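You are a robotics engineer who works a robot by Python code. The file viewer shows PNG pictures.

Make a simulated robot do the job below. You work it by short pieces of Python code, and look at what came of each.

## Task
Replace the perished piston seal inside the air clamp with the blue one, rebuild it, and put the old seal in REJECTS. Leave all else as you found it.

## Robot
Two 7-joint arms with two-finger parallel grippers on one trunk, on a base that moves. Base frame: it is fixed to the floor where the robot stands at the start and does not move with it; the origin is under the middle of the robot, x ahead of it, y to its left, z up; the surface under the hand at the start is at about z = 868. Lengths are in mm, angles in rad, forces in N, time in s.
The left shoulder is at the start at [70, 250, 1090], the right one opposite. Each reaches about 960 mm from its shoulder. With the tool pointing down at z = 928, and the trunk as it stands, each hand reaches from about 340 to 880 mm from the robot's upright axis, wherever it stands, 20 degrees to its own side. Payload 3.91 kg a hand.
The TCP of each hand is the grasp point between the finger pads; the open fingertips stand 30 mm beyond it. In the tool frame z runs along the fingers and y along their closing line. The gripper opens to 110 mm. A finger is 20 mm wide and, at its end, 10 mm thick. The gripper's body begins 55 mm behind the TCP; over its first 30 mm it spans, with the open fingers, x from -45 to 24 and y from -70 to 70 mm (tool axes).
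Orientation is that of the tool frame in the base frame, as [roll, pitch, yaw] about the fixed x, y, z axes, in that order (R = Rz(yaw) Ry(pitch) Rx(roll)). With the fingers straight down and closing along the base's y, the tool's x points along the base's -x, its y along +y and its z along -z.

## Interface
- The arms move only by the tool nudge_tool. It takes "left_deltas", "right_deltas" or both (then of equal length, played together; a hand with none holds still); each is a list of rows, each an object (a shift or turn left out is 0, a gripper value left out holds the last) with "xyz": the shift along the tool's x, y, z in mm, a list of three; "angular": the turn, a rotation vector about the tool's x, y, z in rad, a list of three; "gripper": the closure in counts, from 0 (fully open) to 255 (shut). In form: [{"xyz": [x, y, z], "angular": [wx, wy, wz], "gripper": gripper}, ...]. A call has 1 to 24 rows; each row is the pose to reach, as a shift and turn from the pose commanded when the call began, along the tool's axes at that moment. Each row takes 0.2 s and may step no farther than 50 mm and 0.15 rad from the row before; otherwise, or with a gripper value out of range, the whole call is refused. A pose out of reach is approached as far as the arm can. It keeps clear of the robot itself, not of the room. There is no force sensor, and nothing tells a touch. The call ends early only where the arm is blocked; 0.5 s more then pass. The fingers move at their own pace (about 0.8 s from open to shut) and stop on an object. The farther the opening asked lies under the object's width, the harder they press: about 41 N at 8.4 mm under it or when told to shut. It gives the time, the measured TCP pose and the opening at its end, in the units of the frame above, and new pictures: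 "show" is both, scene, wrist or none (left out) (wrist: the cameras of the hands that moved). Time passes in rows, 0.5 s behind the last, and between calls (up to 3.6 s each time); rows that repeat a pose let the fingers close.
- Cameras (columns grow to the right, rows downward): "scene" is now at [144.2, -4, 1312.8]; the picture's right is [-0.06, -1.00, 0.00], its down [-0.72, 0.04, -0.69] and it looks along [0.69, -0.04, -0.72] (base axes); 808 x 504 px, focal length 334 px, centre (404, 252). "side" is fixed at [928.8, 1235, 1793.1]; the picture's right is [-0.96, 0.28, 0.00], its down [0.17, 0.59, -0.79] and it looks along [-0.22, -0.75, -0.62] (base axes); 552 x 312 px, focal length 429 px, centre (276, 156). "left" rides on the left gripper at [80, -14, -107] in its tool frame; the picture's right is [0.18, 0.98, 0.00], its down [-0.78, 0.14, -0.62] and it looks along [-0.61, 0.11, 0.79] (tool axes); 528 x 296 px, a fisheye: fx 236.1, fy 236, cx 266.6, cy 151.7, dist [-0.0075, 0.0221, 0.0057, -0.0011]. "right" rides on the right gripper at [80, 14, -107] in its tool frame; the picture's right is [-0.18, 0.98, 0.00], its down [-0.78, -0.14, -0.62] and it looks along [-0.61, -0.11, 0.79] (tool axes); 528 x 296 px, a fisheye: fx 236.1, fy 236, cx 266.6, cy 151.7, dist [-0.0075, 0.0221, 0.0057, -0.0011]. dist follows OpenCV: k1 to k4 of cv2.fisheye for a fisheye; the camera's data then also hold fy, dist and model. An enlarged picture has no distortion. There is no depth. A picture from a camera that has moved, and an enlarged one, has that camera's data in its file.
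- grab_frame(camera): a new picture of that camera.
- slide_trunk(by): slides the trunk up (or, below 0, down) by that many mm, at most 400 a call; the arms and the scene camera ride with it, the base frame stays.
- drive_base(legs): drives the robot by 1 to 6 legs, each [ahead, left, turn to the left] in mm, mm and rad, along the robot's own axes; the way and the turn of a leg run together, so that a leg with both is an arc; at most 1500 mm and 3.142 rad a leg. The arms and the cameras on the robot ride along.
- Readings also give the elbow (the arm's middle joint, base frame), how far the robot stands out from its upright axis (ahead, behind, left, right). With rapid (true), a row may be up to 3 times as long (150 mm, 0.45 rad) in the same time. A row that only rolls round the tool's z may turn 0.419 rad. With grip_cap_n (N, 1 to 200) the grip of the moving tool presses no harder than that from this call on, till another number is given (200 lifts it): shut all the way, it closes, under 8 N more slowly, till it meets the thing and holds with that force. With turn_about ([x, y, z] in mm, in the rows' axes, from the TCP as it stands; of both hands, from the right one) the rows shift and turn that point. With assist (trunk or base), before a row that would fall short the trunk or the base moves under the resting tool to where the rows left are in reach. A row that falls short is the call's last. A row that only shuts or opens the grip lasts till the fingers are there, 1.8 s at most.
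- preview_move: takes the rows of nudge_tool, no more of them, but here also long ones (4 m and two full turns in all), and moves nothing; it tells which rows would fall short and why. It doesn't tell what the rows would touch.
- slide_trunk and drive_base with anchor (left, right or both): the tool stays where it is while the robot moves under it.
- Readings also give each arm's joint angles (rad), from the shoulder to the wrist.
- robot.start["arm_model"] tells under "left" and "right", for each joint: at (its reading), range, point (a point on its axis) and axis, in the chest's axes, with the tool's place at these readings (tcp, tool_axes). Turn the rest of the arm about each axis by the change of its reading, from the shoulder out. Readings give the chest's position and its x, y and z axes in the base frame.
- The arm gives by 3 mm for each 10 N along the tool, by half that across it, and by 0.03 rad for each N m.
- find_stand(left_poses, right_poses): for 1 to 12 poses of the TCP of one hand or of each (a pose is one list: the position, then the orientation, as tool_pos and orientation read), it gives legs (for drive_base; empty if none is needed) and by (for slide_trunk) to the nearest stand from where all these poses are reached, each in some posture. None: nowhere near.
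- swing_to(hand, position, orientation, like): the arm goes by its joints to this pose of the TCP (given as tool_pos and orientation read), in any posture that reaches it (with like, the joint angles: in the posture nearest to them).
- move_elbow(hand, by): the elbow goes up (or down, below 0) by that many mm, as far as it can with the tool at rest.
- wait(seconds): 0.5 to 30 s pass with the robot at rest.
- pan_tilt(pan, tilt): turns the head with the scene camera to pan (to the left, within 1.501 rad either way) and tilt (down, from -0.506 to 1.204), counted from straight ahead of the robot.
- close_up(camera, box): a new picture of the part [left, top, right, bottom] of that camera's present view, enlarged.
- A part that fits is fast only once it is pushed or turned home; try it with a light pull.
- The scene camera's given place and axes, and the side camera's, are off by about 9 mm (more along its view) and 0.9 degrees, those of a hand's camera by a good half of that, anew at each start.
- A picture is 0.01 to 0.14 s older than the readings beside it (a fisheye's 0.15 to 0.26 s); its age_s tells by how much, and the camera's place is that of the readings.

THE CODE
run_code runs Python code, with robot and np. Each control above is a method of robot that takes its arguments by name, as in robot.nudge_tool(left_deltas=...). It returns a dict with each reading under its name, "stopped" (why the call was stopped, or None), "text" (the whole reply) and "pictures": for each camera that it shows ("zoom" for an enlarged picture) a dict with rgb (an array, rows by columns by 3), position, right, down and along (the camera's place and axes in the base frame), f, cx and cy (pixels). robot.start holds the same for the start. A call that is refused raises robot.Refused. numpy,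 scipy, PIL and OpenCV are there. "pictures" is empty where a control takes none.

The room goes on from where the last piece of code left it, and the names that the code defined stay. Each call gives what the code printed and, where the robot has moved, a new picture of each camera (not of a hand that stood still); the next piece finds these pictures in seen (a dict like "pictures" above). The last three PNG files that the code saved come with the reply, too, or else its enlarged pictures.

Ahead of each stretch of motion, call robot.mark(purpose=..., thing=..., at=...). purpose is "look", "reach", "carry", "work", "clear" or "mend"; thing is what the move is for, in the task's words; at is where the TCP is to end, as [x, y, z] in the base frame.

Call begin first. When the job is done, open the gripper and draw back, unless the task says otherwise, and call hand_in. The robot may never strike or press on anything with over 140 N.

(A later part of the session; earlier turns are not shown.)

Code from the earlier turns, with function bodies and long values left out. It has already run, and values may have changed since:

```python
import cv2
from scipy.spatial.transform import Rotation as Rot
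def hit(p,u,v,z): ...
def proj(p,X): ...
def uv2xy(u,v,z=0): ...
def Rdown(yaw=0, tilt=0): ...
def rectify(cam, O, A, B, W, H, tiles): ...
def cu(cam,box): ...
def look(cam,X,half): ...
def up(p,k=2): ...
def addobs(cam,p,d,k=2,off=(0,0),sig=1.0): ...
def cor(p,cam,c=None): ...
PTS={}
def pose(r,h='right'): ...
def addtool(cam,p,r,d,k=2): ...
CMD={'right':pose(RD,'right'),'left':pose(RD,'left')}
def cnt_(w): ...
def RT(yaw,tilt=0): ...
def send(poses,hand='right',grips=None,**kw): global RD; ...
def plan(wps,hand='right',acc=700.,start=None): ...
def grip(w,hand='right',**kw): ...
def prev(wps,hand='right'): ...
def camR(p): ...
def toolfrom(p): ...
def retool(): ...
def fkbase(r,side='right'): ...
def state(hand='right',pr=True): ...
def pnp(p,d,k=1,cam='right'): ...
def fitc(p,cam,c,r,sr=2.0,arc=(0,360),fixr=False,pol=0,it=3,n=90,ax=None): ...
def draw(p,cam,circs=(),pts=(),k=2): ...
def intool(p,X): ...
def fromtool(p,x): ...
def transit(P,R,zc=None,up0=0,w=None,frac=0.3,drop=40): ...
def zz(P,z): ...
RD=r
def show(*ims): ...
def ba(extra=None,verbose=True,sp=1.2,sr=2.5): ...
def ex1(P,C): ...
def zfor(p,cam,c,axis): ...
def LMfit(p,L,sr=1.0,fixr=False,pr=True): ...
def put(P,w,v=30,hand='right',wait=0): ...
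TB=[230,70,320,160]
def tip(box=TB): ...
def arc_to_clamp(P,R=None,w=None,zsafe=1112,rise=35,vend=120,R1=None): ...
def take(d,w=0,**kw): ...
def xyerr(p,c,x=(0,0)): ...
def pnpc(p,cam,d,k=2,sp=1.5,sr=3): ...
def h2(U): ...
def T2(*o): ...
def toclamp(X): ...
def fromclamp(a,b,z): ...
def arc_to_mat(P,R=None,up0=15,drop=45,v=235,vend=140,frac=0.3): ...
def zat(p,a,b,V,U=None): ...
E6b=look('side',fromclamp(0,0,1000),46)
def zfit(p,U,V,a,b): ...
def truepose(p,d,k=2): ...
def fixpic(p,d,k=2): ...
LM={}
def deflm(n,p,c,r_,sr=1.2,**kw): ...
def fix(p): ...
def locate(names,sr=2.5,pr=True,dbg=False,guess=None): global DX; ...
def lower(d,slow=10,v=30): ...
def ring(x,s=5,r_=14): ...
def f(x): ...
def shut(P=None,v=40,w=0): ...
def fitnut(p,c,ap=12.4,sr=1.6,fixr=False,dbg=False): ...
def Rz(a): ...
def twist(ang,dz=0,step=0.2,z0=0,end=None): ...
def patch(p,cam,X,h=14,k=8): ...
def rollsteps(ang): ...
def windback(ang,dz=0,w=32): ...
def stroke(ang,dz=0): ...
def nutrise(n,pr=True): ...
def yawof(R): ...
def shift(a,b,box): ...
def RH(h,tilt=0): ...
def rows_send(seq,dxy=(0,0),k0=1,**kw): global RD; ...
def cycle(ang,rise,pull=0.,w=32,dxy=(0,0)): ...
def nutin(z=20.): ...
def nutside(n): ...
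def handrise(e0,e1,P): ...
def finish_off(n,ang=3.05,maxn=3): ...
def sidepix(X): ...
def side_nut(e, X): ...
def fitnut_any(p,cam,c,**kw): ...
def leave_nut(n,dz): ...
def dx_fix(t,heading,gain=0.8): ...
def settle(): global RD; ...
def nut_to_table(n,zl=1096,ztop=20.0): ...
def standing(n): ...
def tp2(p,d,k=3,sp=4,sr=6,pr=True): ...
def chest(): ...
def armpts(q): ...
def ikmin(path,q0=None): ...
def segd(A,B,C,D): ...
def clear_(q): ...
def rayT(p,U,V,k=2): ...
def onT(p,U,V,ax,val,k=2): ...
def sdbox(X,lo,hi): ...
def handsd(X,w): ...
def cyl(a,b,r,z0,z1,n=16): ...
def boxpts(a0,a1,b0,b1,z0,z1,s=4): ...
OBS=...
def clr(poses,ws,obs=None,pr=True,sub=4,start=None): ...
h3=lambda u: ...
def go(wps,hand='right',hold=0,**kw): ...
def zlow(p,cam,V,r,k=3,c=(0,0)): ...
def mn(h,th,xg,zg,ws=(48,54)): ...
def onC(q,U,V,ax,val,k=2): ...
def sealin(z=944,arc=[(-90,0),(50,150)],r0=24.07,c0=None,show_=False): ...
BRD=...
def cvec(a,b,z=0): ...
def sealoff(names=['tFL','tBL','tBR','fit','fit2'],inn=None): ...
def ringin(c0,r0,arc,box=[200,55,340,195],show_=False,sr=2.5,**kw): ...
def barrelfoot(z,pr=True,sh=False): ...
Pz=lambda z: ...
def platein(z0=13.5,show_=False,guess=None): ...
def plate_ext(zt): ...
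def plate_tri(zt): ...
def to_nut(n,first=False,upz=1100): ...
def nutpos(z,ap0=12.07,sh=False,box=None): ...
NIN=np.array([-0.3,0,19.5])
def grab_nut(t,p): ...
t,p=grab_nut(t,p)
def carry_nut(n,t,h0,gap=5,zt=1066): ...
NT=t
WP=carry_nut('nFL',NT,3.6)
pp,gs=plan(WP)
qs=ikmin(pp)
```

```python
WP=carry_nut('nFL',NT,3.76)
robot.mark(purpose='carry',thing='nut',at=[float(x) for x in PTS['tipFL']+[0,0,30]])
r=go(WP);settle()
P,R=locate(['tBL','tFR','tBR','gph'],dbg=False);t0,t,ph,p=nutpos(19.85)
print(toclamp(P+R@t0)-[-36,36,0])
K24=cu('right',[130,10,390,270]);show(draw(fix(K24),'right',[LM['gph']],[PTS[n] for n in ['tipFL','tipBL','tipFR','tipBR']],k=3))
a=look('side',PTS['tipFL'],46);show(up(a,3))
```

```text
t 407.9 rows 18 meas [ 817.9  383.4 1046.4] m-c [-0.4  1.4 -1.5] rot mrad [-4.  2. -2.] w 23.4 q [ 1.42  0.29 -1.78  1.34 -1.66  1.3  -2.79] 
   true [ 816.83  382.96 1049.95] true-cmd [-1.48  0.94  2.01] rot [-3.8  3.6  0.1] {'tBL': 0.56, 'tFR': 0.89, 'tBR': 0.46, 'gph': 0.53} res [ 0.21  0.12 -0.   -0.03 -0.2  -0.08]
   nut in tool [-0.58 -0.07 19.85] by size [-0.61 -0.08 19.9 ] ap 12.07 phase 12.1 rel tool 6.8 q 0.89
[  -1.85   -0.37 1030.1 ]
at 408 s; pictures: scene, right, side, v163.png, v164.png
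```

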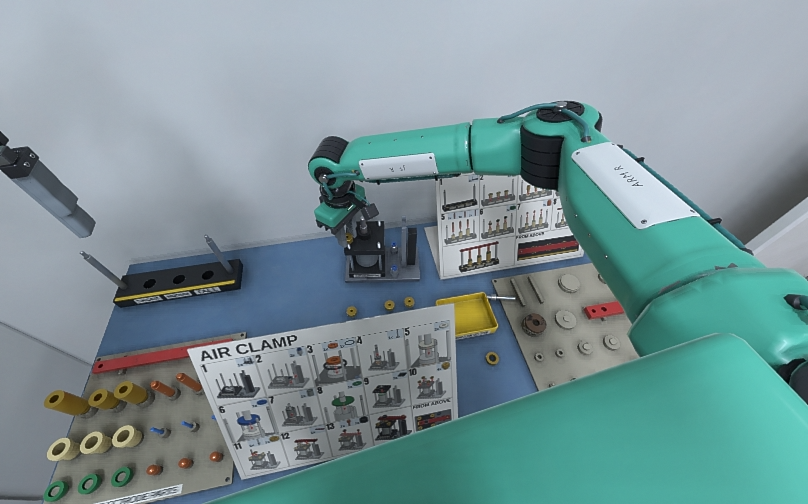

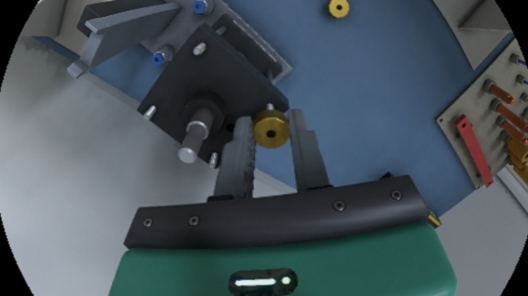

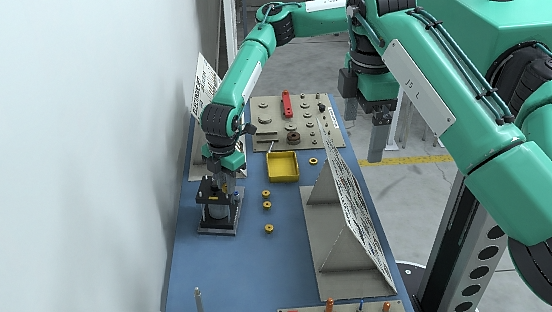

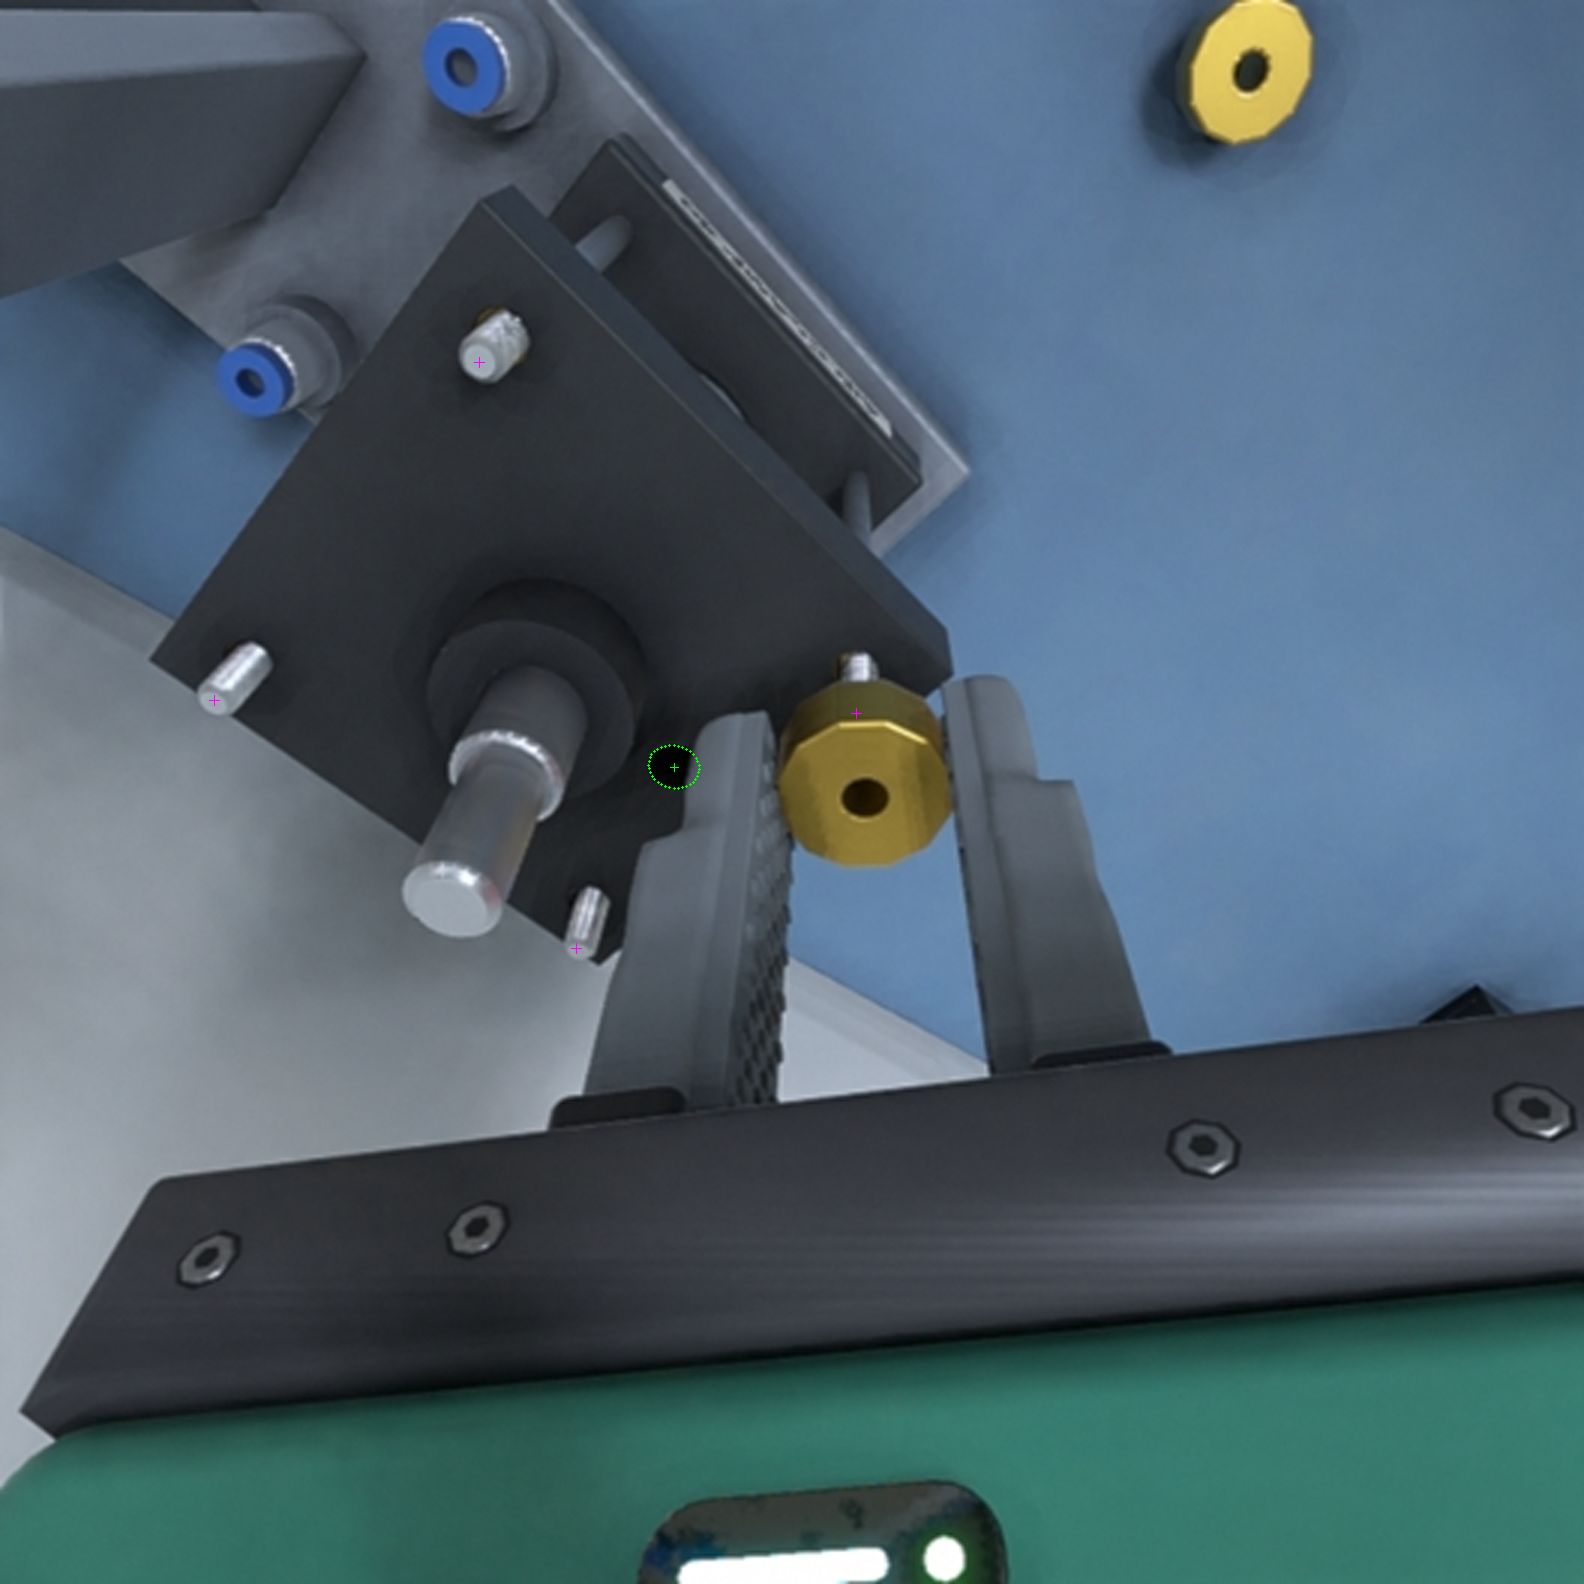

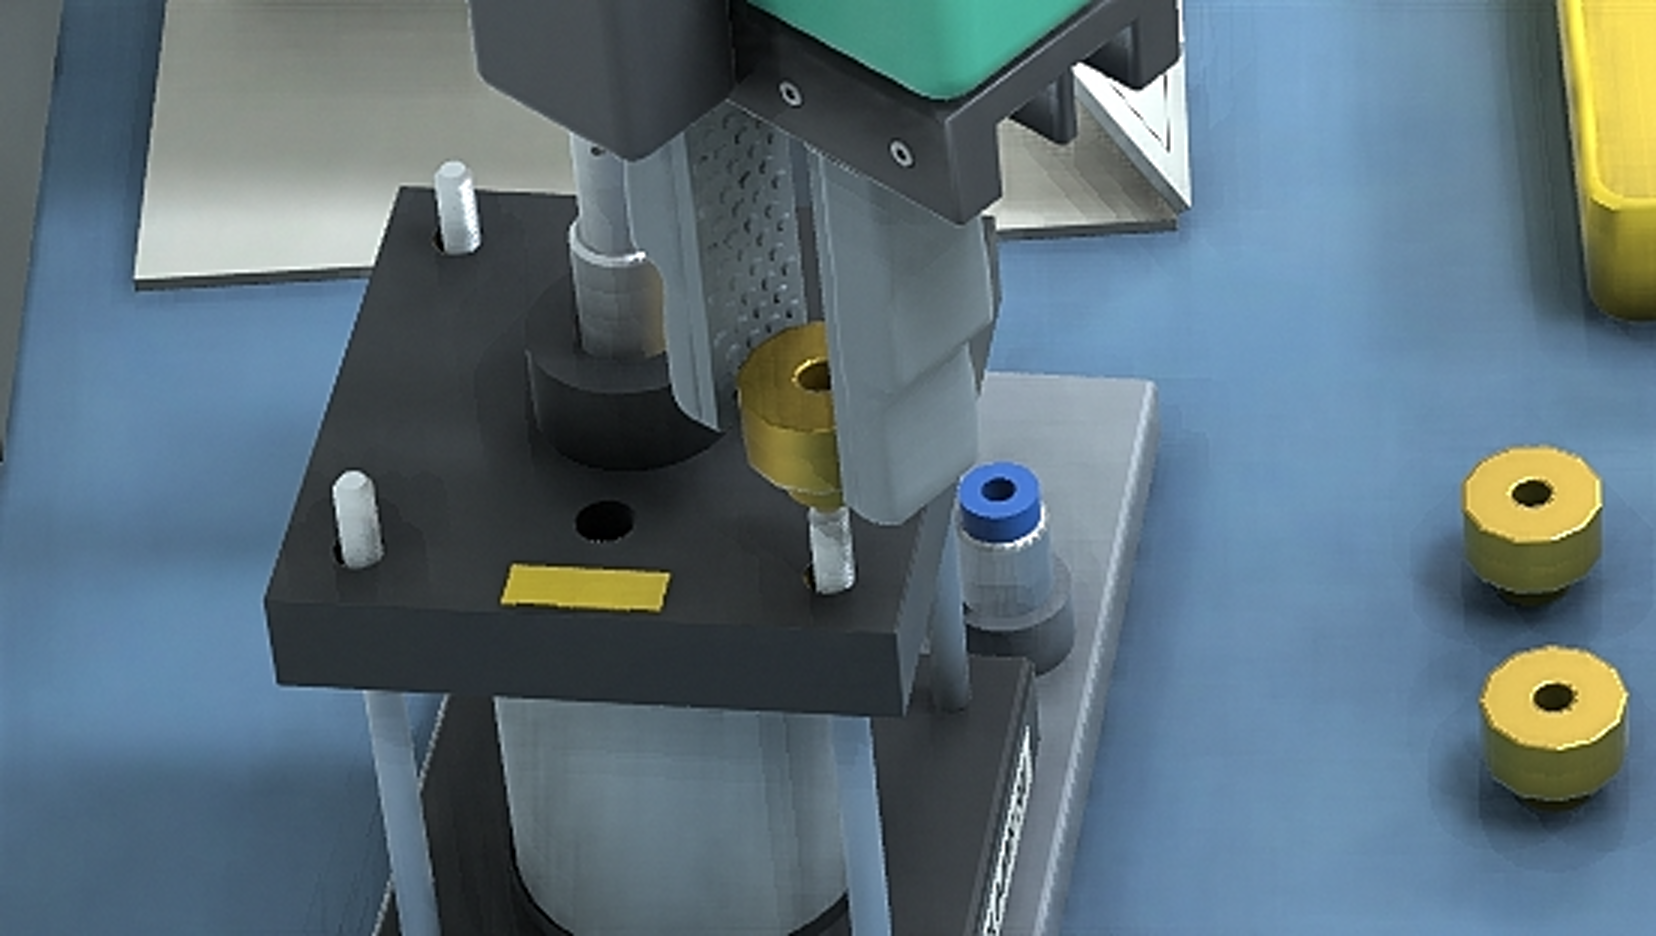

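```python
for n,(a,b) in dict(FL=(-1,1),BL=(1,1),FR=(-1,-1),BR=(1,-1)).items(): PTS['c'+n]=fromclamp(47.9*a+0.6,47.9*b+0.15,989.1);PTS['cb'+n]=fromclamp(47.9*a+0.6,47.9*b+0.15,972.5)
PTS['gph']=LM['gph'][0]
q24=tp2(K24,dict(tipFR=(481,361),tipBR=(215,698),tipBL=(578,948),rod=(452,903),fit=(462,66),fit2=(251,380),cFR=(482,201),cBR=(150,659),cBL=(599,966),cbFR=(513,184),bFL2=(971,470)),k=3,sp=2,sr=3)
P,R=toolfrom(q24);X=toclamp(P+R@t0)-[-36,36,0];print('nut',X)
print(toclamp(hit(cor(q24,'right'),h3(859),h3(668),989.5)))
```

```text
true [ 817.39  382.46 1049.14] [ -37.5    35.01 1049.14] true-cmd [-0.92  0.43  1.19] rot [ 0.4 -1.7  0.2] rms 0.54
{'tipFR': [-0.0, -0.6], 'tipBR': [-0.3, 0.4], 'tipBL': [0.2, -0.2], 'rod': [-0.7, 0.5], 'fit': [0.5, 1.4], 'fit2': [0.4, 0.3], 'cFR': [0.5, -0.8], 'cBR': [-0.2, 0.1], 'cBL': [0.4, -0.2], 'cbFR': [0.1, -0.3], 'bFL2': [-1.0, -0.5]}
nut [  -1.09   -0.53 1029.29]
[-36.43  35.47 989.5 ]
at 408 s; pictures: none, as the robot has not moved
```

```python
def ortho(q,X,h,s=0.15):
    g=np.arange(-h,h+1e-6,s);A,B=np.meshgrid(g,g);W=np.array(X)+np.stack([A.ravel(),B.ravel(),0*A.ravel()],1)
    uv=proj(q,W).astype(np.float32);im=q['rgb'].astype(np.float32)
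    ok=(uv.min()>0) and uv[:,0].max()<im.shape[1]-1 and uv[:,1].max()<im.shape[0]-1
    return cv2.remap(im,uv[:,0].reshape(A.shape),uv[:,1].reshape(A.shape),cv2.INTER_CUBIC),ok
def track(qref,names,box,h=4.2,sr=3.3,pr=True):
    p=cu('right',box);Q0=cor(qref,'right');q=p
    for it in range(2):
        Q=cor(q,'right');d={};nc={}
        for n in names:
            hh=h*(1.9 if n.startswith('fit') else 1.7 if n=='rod' else 1)
            a,o1=ortho(Q0,PTS[n],hh);b,o2=ortho(Q,PTS[n],hh+sr)
            if not(o1 and o2): continue
            m=cv2.matchTemplate(b,a,cv2.TM_CCOEFF_NORMED);_,mx,_,(i,j)=cv2.minMaxLoc(m)
            if mx<0.75: continue
            c=(np.array(m.shape[::-1])-1)/2;off=(np.array([i,j])-c)*0.15
            d[n]=tuple((proj(Q,PTS[n]+[*off,0])[0]+.5)*3-.5);nc[n]=round(mx,2)
        q=tp2(p,d,k=3,sp=2,sr=3,pr=False)
    P,R=toolfrom(q)
    if pr: print('   true',P.round(2),'true-cmd',(P-CMD['right'][0]).round(2),'rot',(Rot.from_matrix(R@CMD['right'][1].T).as_rotvec()*1000).round(1),nc)
    return q,P,R
N24=['tipFR','tipBR','tipBL','rod','fit','fit2','cFR','cBR','cBL','bFL2']
r=send([(CMD['right'][0]+cvec(1.05,0.5,-3.5),CMD['right'][1])]);settle()
q,P,R=track(q24,N24,[130,10,390,270]);X=toclamp(P+R@t0)-[-36,36,0];print('nut',X)
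```

```text
t 408.9 rows 1 meas [ 819.7  384.4 1044.5] m-c [0.2 2.3 0.1] rot mrad [-4.  2. -4.] w 23.4 q [ 1.42  0.28 -1.78  1.32 -1.66  1.29 -2.8 ] 
   true [ 818.57  382.78 1045.62] true-cmd [-0.9   0.67  1.17] rot [-0.6 -0.4 -1.1] {'tipFR': 0.99, 'tipBR': 0.99, 'tipBL': 0.99, 'rod': 0.99, 'fit2': 0.99, 'cFR': 0.99, 'cBR': 1.0, 'cBL': 0.99, 'bFL2': 0.99}
nut [  -0.11    0.17 1025.77]
at 409 s; pictures: scene, right, side, 965_zoom.png
```

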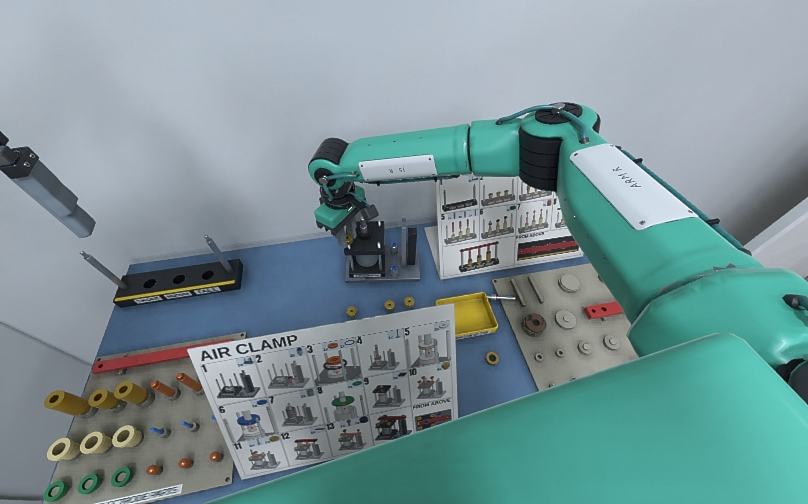

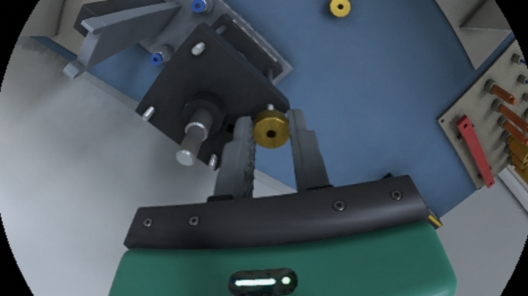

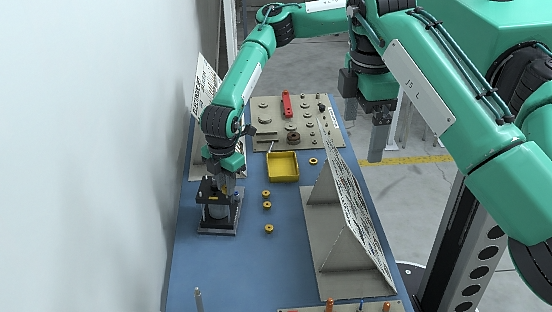

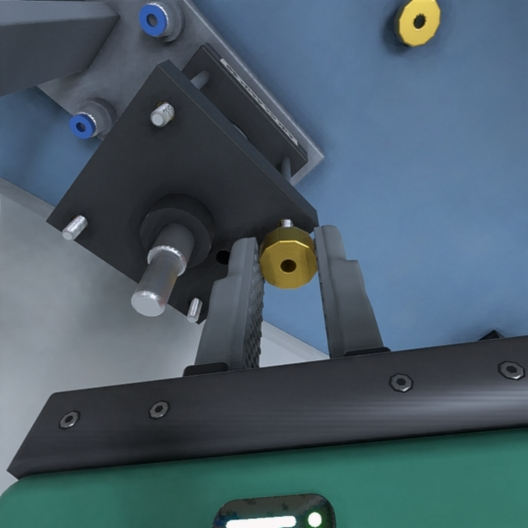

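```python
robot.mark(purpose='work',thing='nut',at=[float(x) for x in PTS['tipFL']+[0,0,26]])
r=go([dict(P=CMD['right'][0]+cvec(0.1,-0.1,-14.0),v=22)]);settle()
q,P,R=track(q24,N24,[130,10,390,270]);t0,t,ph,p=nutpos(19.85);X=toclamp(P+R@t0)-[-36,36,0];print('nut',X)
a=look('side',PTS['tipFL'],46);NS0=a;show(up(a,3))
```

```text
t 410.5 rows 4 meas [ 818.8  384.6 1031.9] m-c [-0.7  2.6  1.5] rot mrad [-4.  2. -4.] w 23.4 q [ 1.4   0.28 -1.78  1.31 -1.67  1.28 -2.8 ] 
   true [ 818.54  382.75 1033.45] true-cmd [-0.98  0.76  3.  ] rot [-1.6 -0.8 -0.9] {'tipFR': 0.99, 'tipBR': 0.94, 'tipBL': 0.93, 'rod': 0.94, 'fit2': 0.98, 'cFR': 0.98, 'cBR': 0.99, 'cBL': 0.92, 'bFL2': 0.98}
   nut in tool [-0.47 -0.07 19.85] by size [-0.48 -0.07 19.86] ap 12.07 phase 13.0 rel tool 7.7 q 0.88
nut [  -0.17    0.03 1013.6 ]
at 411 s; pictures: scene, right, side, v165.png
```

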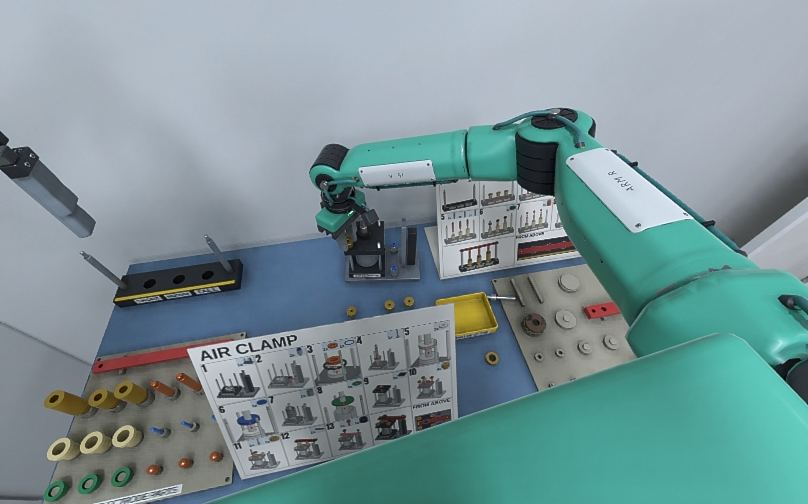

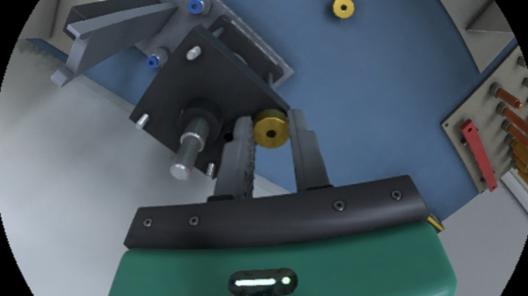

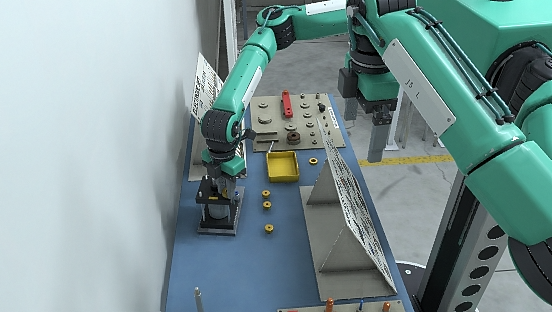

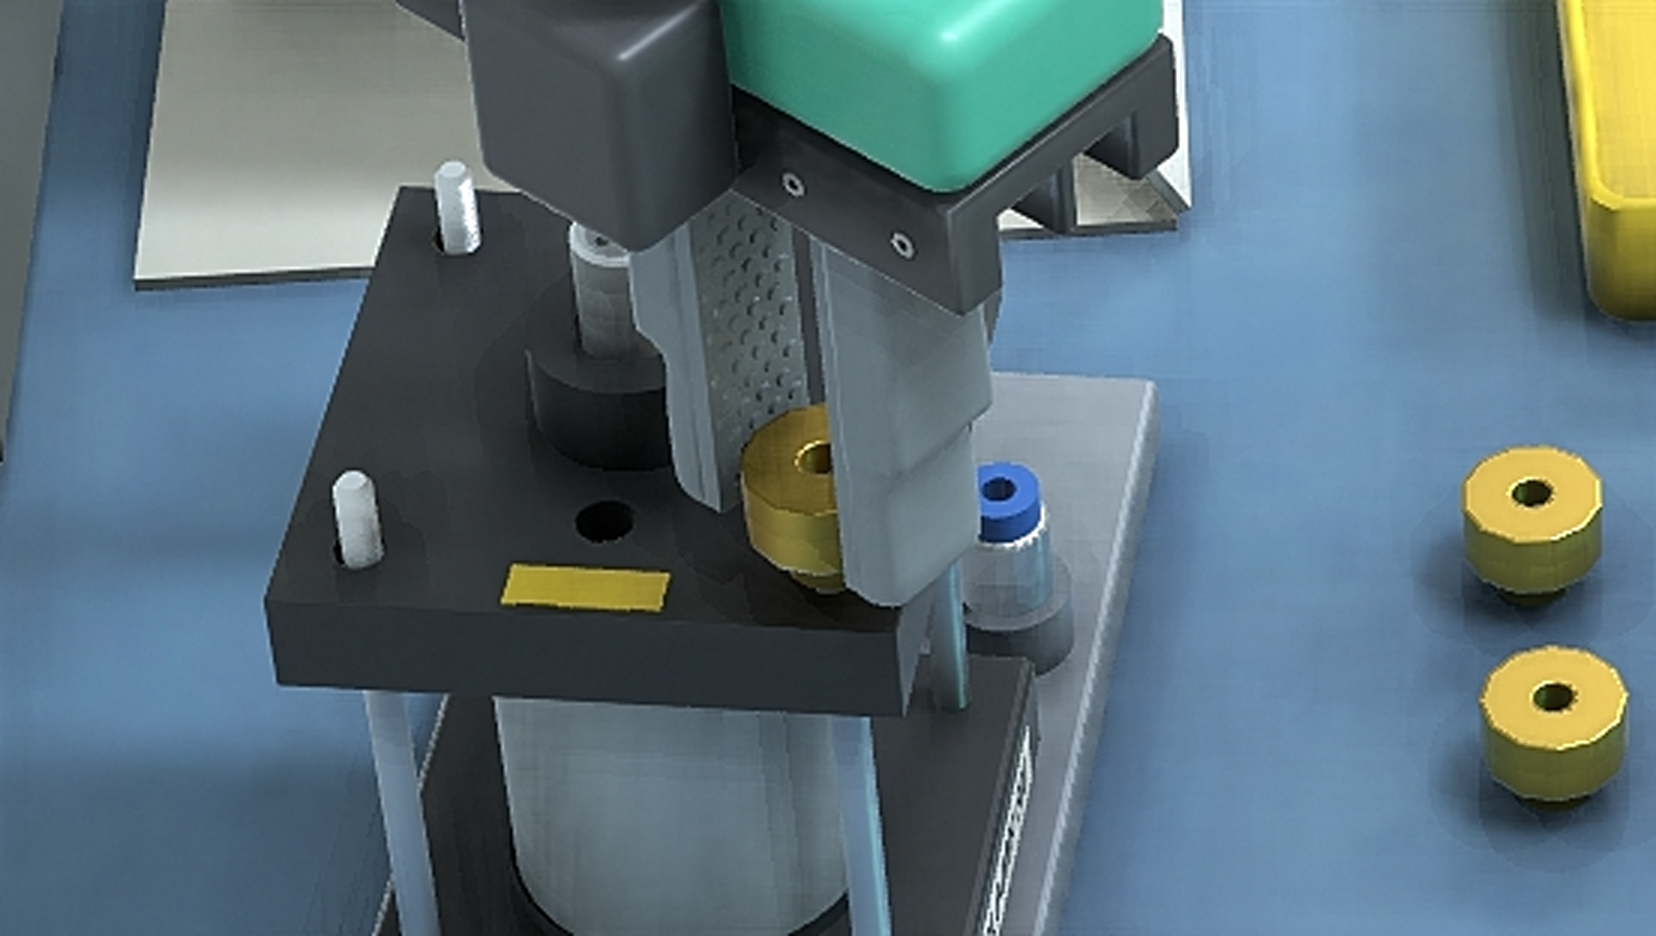

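```python
def wb(ang,dz=0,w=32,dxy=(0,0)):
    """open, wind back anticlockwise, close"""
    back=([0.14]+list(0.14+rollsteps(ang-0.14))) if (abs(dz)>.01 or np.hypot(*dxy)>.01) else list(rollsteps(ang))
    return rows_send([(0,0,cnt_(w))]+[(dz,a,None) for a in back]+[(dz,ang,255)],dxy)
def st(ang,dz=0):
    fw=-np.r_[0.14,0.14+rollsteps(ang-0.14)] if abs(dz)>.01 and ang>0.3 else -rollsteps(ang)
    return rows_send([(dz,a,None) for a in fw])
def lag(): 
    return Rot.from_matrix(pose(RD)[1]@CMD['right'][1].T).as_rotvec()[2]*1000
TT={'nFL':0}
r=st(5.6);TT['nFL']+=5.6
t0,t,ph,p=nutpos(19.85)
r=wb(5.6,0.9)
q,P,R=track(q24,N24,[130,10,390,270]);t0,t,ph,p=nutpos(19.85);print('nut',toclamp(P+R@t)-[-36,36,0],'width',r['right_width'])
a=look('side',PTS['tipFL'],46);show(np.hstack([up(s,3)[330:680,660:1060] for s in (NS0,a)]))
```

```text
t 414.5 rows 15 m-c [-0.   2.9 -1.1] rot [-1. -1. -2.] w 23.4 j7 2.763 
   nut in tool [-0.5  -0.06 19.85] by size [-0.5  -0.06 19.85] ap 12.07 phase 21.8 rel tool 7.3 q 0.82
t 418.8 rows 17 m-c [-0.2  2.7 -2.3] rot [-1.  2.  5.] w 23.1 j7 -2.813 
   true [ 818.33  382.51 1032.12] true-cmd [-1.2   0.52  0.77] rot [ 0.6 -1.1  7.7] {'tipFR': 0.99, 'tipBR': 0.94, 'tipBL': 0.94, 'rod': 0.93, 'fit2': 0.97, 'cFR': 0.98, 'cBR': 0.99, 'cBL': 0.95, 'bFL2': 0.99}
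   nut in tool [-1.04 -0.12 19.85] by size [-0.76 -0.08 19.43] ap 12.11 phase 22.9 rel tool 17.1 q 0.79
nut [  -0.13    0.01 1012.69] width 23.1
at 419 s; pictures: scene, side, v166.png
```

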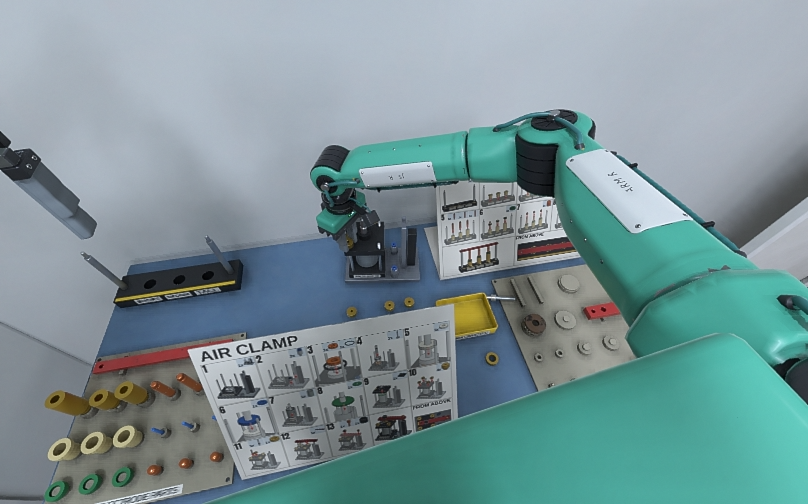

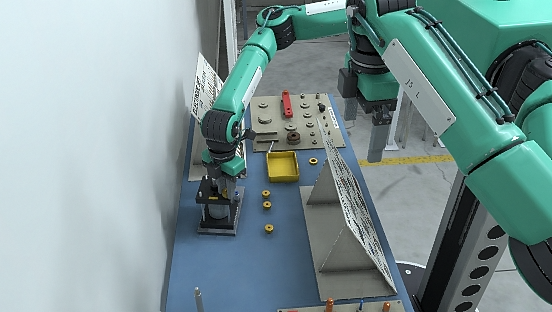

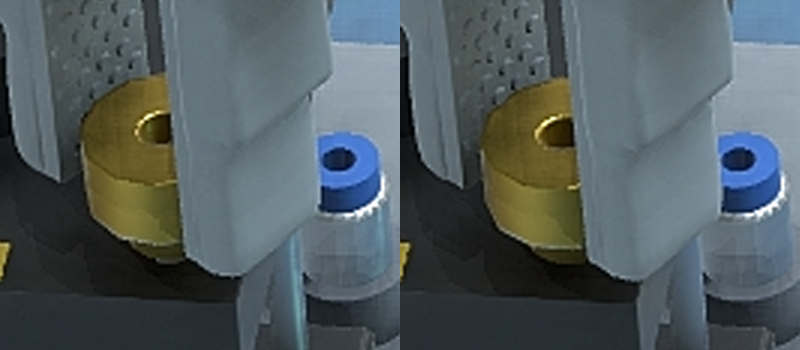

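```python
for i in range(3):
    r=st(5.6,-0.9);TT['nFL']+=5.6
    t0,t,ph,p=nutpos(19.6)
    r=wb(5.6 if i<2 else 5.6)
    if r['right_width']>25: r=grip(0)
q,P,R=track(q24,N24,[130,10,390,270]);t0,t,ph,p=nutpos(19.6);print('nut',toclamp(P+R@t)-[-36,36,0],'turned',TT)
```

```text
t 422.3 rows 15 m-c [-1.2  2.7 -0.2] rot [-2.  2.  1.] w 23.1 j7 2.761 
   nut in tool [-0.9  -0.04 19.6 ] by size [-0.9  -0.04 19.59] ap 12.07 phase 1.3 rel tool 16.6 q 0.76
t 426.8 rows 17 m-c [-1.2  2.9  0.2] rot [-1.  3. -2.] w 23.8 j7 -2.808 
t 430.1 rows 15 m-c [-1.2  2.8  0.3] rot [-2.  0.  0.] w 23.8 j7 2.761 
   nut in tool [-0.4  -0.04 19.6 ] by size [-0.62 -0.07 19.94] ap 12.04 phase 10.1 rel tool 25.5 q 0.85
t 434.5 rows 17 m-c [0.2 2.  0.2] rot [-3.  4.  3.] w 23.8 j7 -2.815 
t 437.9 rows 15 m-c [0.1 1.8 1.4] rot [ 2.  0. -1.] w 23.8 j7 2.759 
   nut in tool [ 0.35 -0.01 19.6 ] by size [-0.01 -0.06 20.14] ap 12.02 phase 19.0 rel tool 4.3 q 0.88
t 442.7 rows 17 m-c [-0.1  1.3  0.9] rot [1. 6. 0.] w 23.3 j7 -2.815 
   true [ 818.56  382.59 1029.6 ] true-cmd [-0.97  0.6   0.95] rot [2.5 0.9 4.3] {'tipFR': 0.99, 'tipBR': 0.92, 'tipBL': 0.9, 'rod': 0.92, 'fit2': 0.98, 'cFR': 0.98, 'cBR': 0.99, 'cBL': 0.94, 'bFL2': 0.99}
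   nut in tool [-0.58 -0.04 19.6 ] by size [-0.46 -0.02 19.41] ap 12.09 phase 19.1 rel tool 13.5 q 0.8
nut [  -0.21   -0.03 1010.19] turned {'nFL': 22.4}
at 443 s; pictures: scene, side, 990_zoom.png, 992_zoom.png, 993_zoom.png
```

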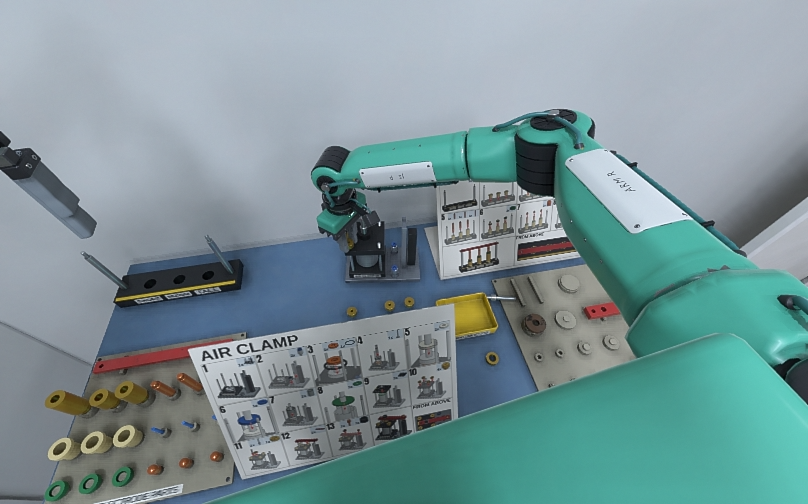

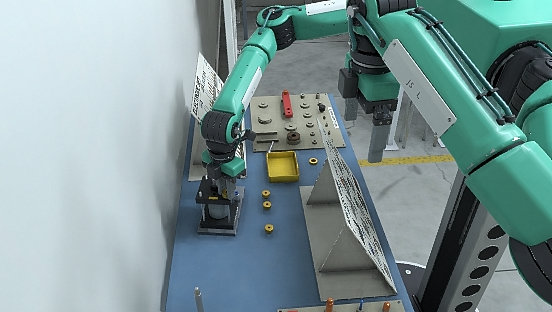

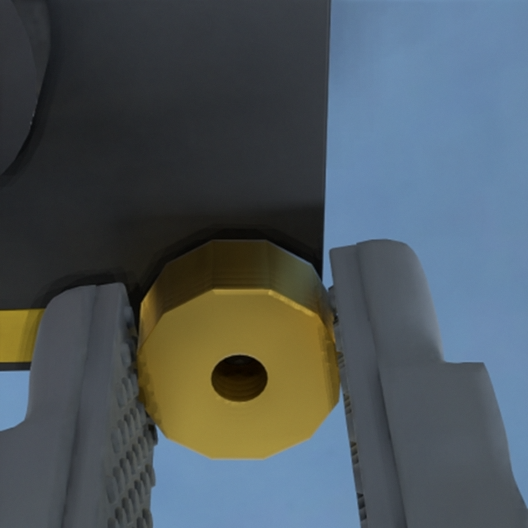

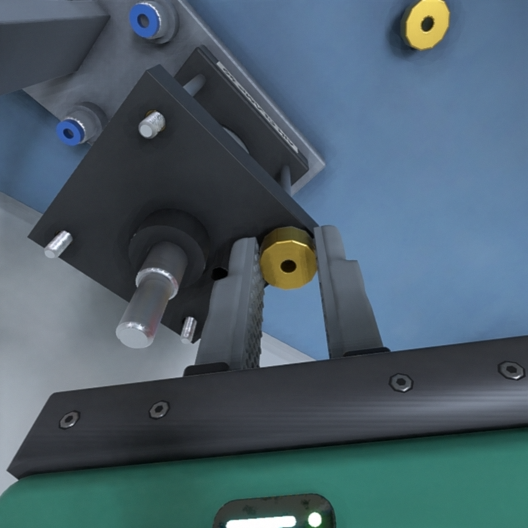

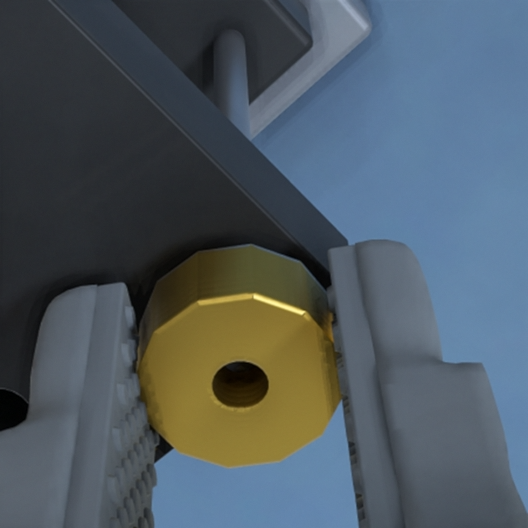

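```python
def relph(z=19.6):
    p=cu('right',TB);c,ap,ph,q=fitnut(p,fromtool(p,[0,0,z]),sr=3.0);P,R=toolfrom(p);return np.degrees((ph-yawof(R))%(np.pi/6)),np.degrees(ph)
wrap=lambda a:(a+15)%30-15
ph0,_=relph()
r=st(2.7,-0.6);TT['nFL']+=2.7
for i in range(7):
    a,b=relph();print('   turned',round(TT['nFL'],2),'slip deg',round(wrap(a-ph0),1),'world phase',round(b,1),'lag',round(lag()))
    if abs(wrap(a-ph0))>3 or lag()>18 or r['stopped']: break
    r=st(0.38);TT['nFL']+=0.38
```

```text
t 444.8 rows 8 m-c [-1.3  1.8  0.9] rot [ 1. -2.  1.] w 23.3 j7 -0.117 
   turned 25.1 slip deg -0.2 world phase 14.3 lag 1
t 445.6 rows 2 m-c [-1.3  1.8  0.8] rot [-0. -4.  1.] w 23.3 j7 0.265 
   turned 25.48 slip deg 0.3 world phase 22.9 lag 1
t 446.4 rows 2 m-c [-1.2  1.8  0.8] rot [-3. -4.  2.] w 23.3 j7 0.642 
   turned 25.86 slip deg 0.0 world phase 0.9 lag 2
t 447.1 rows 2 m-c [-1.2  1.7  0.7] rot [-4. -4. -1.] w 23.3 j7 1.019 
   turned 26.24 slip deg 0.1 world phase 9.1 lag -1
t 447.9 rows 2 m-c [-1.2  1.7  0.6] rot [-5. -2. -1.] w 23.3 j7 1.393 
   turned 26.62 slip deg -0.4 world phase 16.9 lag -1
t 448.6 rows 2 m-c [-1.2  1.6  0.6] rot [-2.  1. -1.] w 23.3 j7 1.772 
   turned 27.0 slip deg 0.3 world phase 25.8 lag -1
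t 449.4 rows 2 m-c [-1.2  1.6  0.5] rot [-2.  1.  4.] w 23.3 j7 2.145 
   turned 27.38 slip deg 0.1 world phase 3.8 lag 4
t 450.2 rows 2 m-c [-1.3  1.5  0.5] rot [-3.  1.  1.] w 23.3 j7 2.52
at 450 s; pictures: scene, right, side, 1005_zoom.png, 1007_zoom.png, 1009_zoom.png
```

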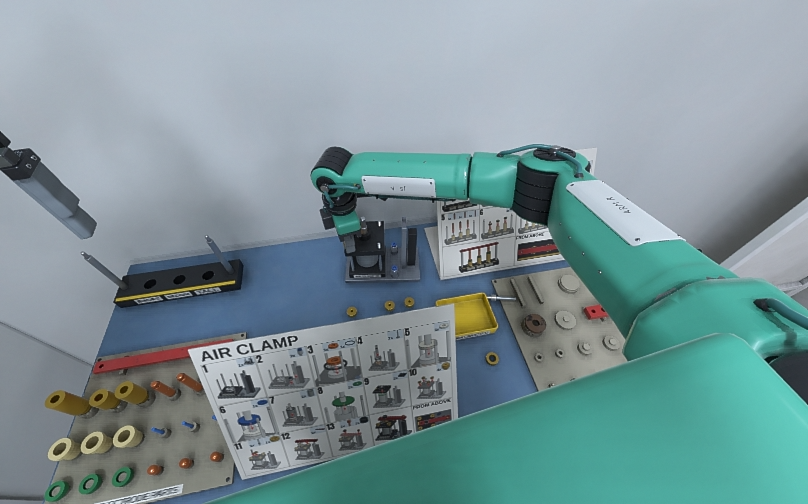

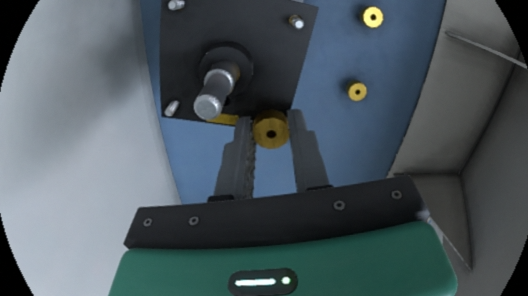

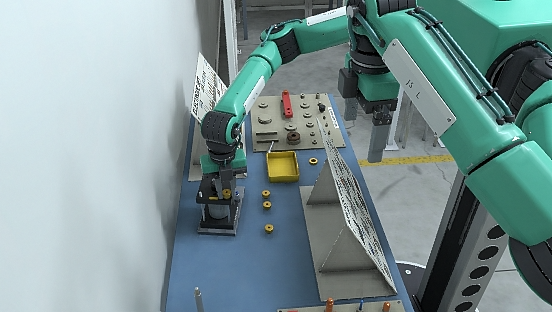

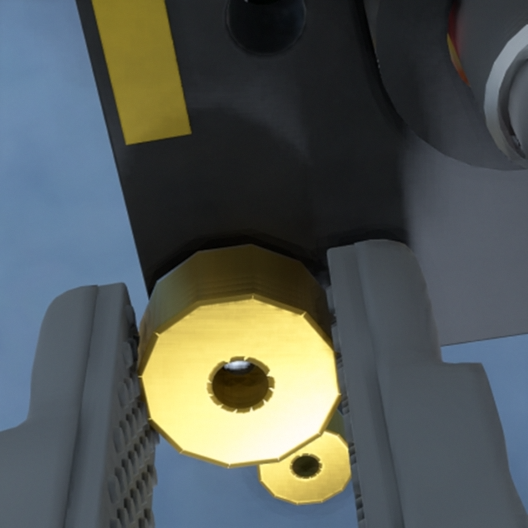

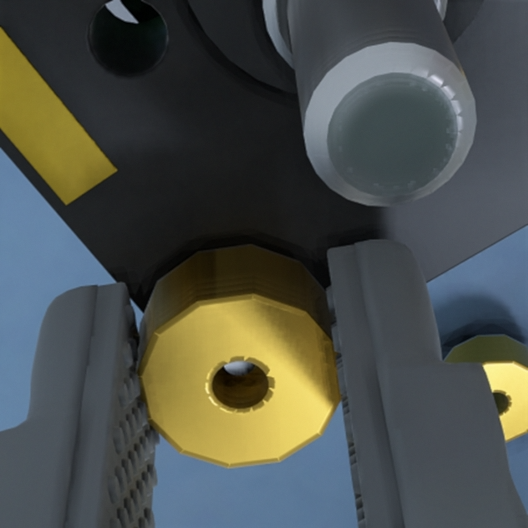

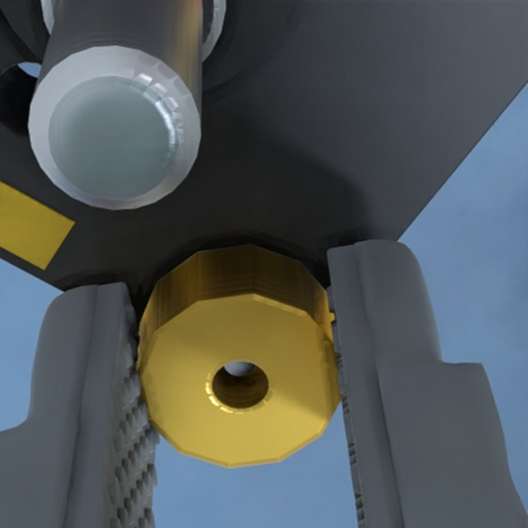

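```python
a,b=relph();print('   turned',round(TT['nFL'],2),'slip deg',round(wrap(a-ph0),1),'world phase',round(b,1),'lag',round(lag()))
rs,mx,e=nutrise('nFL')
A_=patch(E6b,'side',PTS['nFL'],h=40);B_=patch(e,'side',PTS['nFL'],h=40);show(np.hstack([A_,B_]))
```

```text
turned 27.76 slip deg -0.2 world phase 11.8 lag 1
   rise -0.23 dx 0.125 ncc 0.96 thread says 4.35
at 450 s; pictures: v167.png
```

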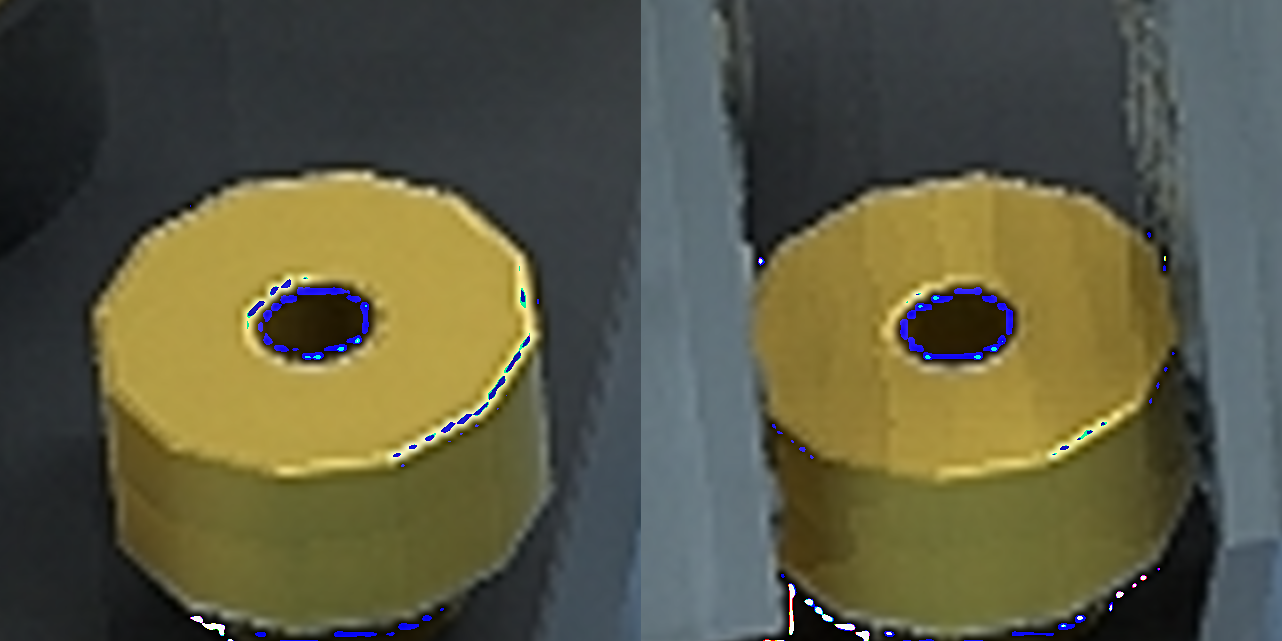

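```python
def shift_(e0,e1,X,h=7,cam='side'):
    a=patch(e0,cam,X,h=h,k=16);b=patch(e1,cam,X,h=h+4,k=16)
    m=cv2.matchTemplate(b,a,cv2.TM_CCOEFF_NORMED);_,mx,_,loc=cv2.minMaxLoc(m);return round(-(loc[1]-64)/16/1.63,2),round((loc[0]-64)/16/2.1,2),round(mx,2)
e=look('side',PTS['tipFL'],46)
for n in ['cFL','cbFL','cBL','cbBL','cBR','gph','tipBL','tipBR']: print(n,shift_(NS0,e,PTS[n]))
print('mark',shift_(NS0,e,fromclamp(10,45,989.1)))
show(np.vstack([up(s,3)[130:760,200:1100] for s in (NS0,e)]))
```

```text
cFL (0.88, 1.79, 0.94)
cbFL (-0.42, 1.4, 0.96)
cBL (-0.38, 1.16, 0.99)
cbBL (0.0, 0.95, 1.0)
cBR (-0.69, -0.86, 0.63)
gph (-0.31, 1.55, 0.92)
tipBL (0.04, 0.0, 1.0)
tipBR (0.12, 1.52, 0.46)
mark (-0.65, 1.37, 0.98)
at 450 s; pictures: v168.png
```

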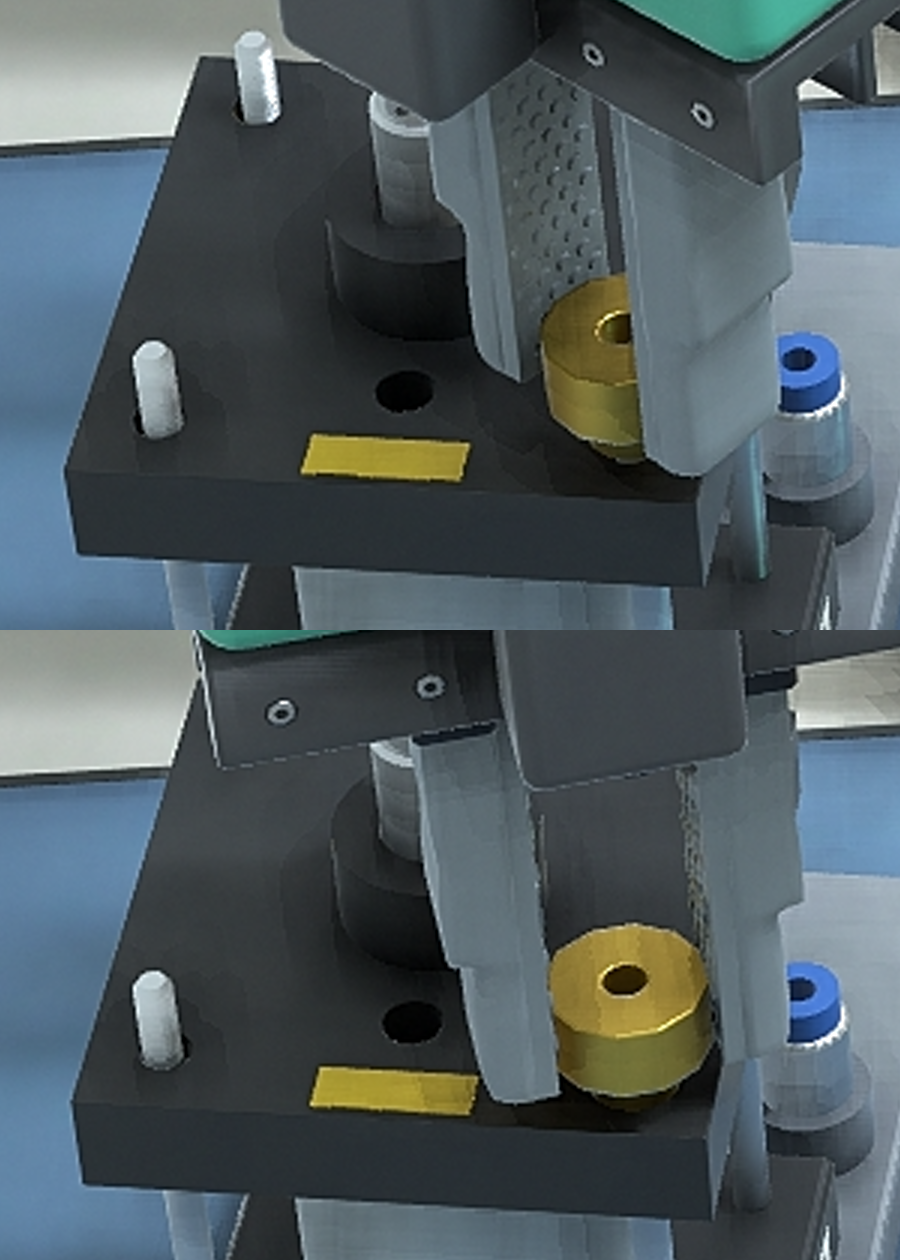

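```python
K25=cu('right',[140,0,340,200]);CP4=look('scene',fromclamp(0,0,980),67);SP4=e
show(draw(K25,'right',[],[PTS[n] for n in ['tipBL','tipFR','tipBR','rod','cFR','cBR','cBL']],k=3));show(up(CP4,2));show(up(SP4,3))
```

```text
at 450 s; pictures: v169.png, v170.png, v171.png
```

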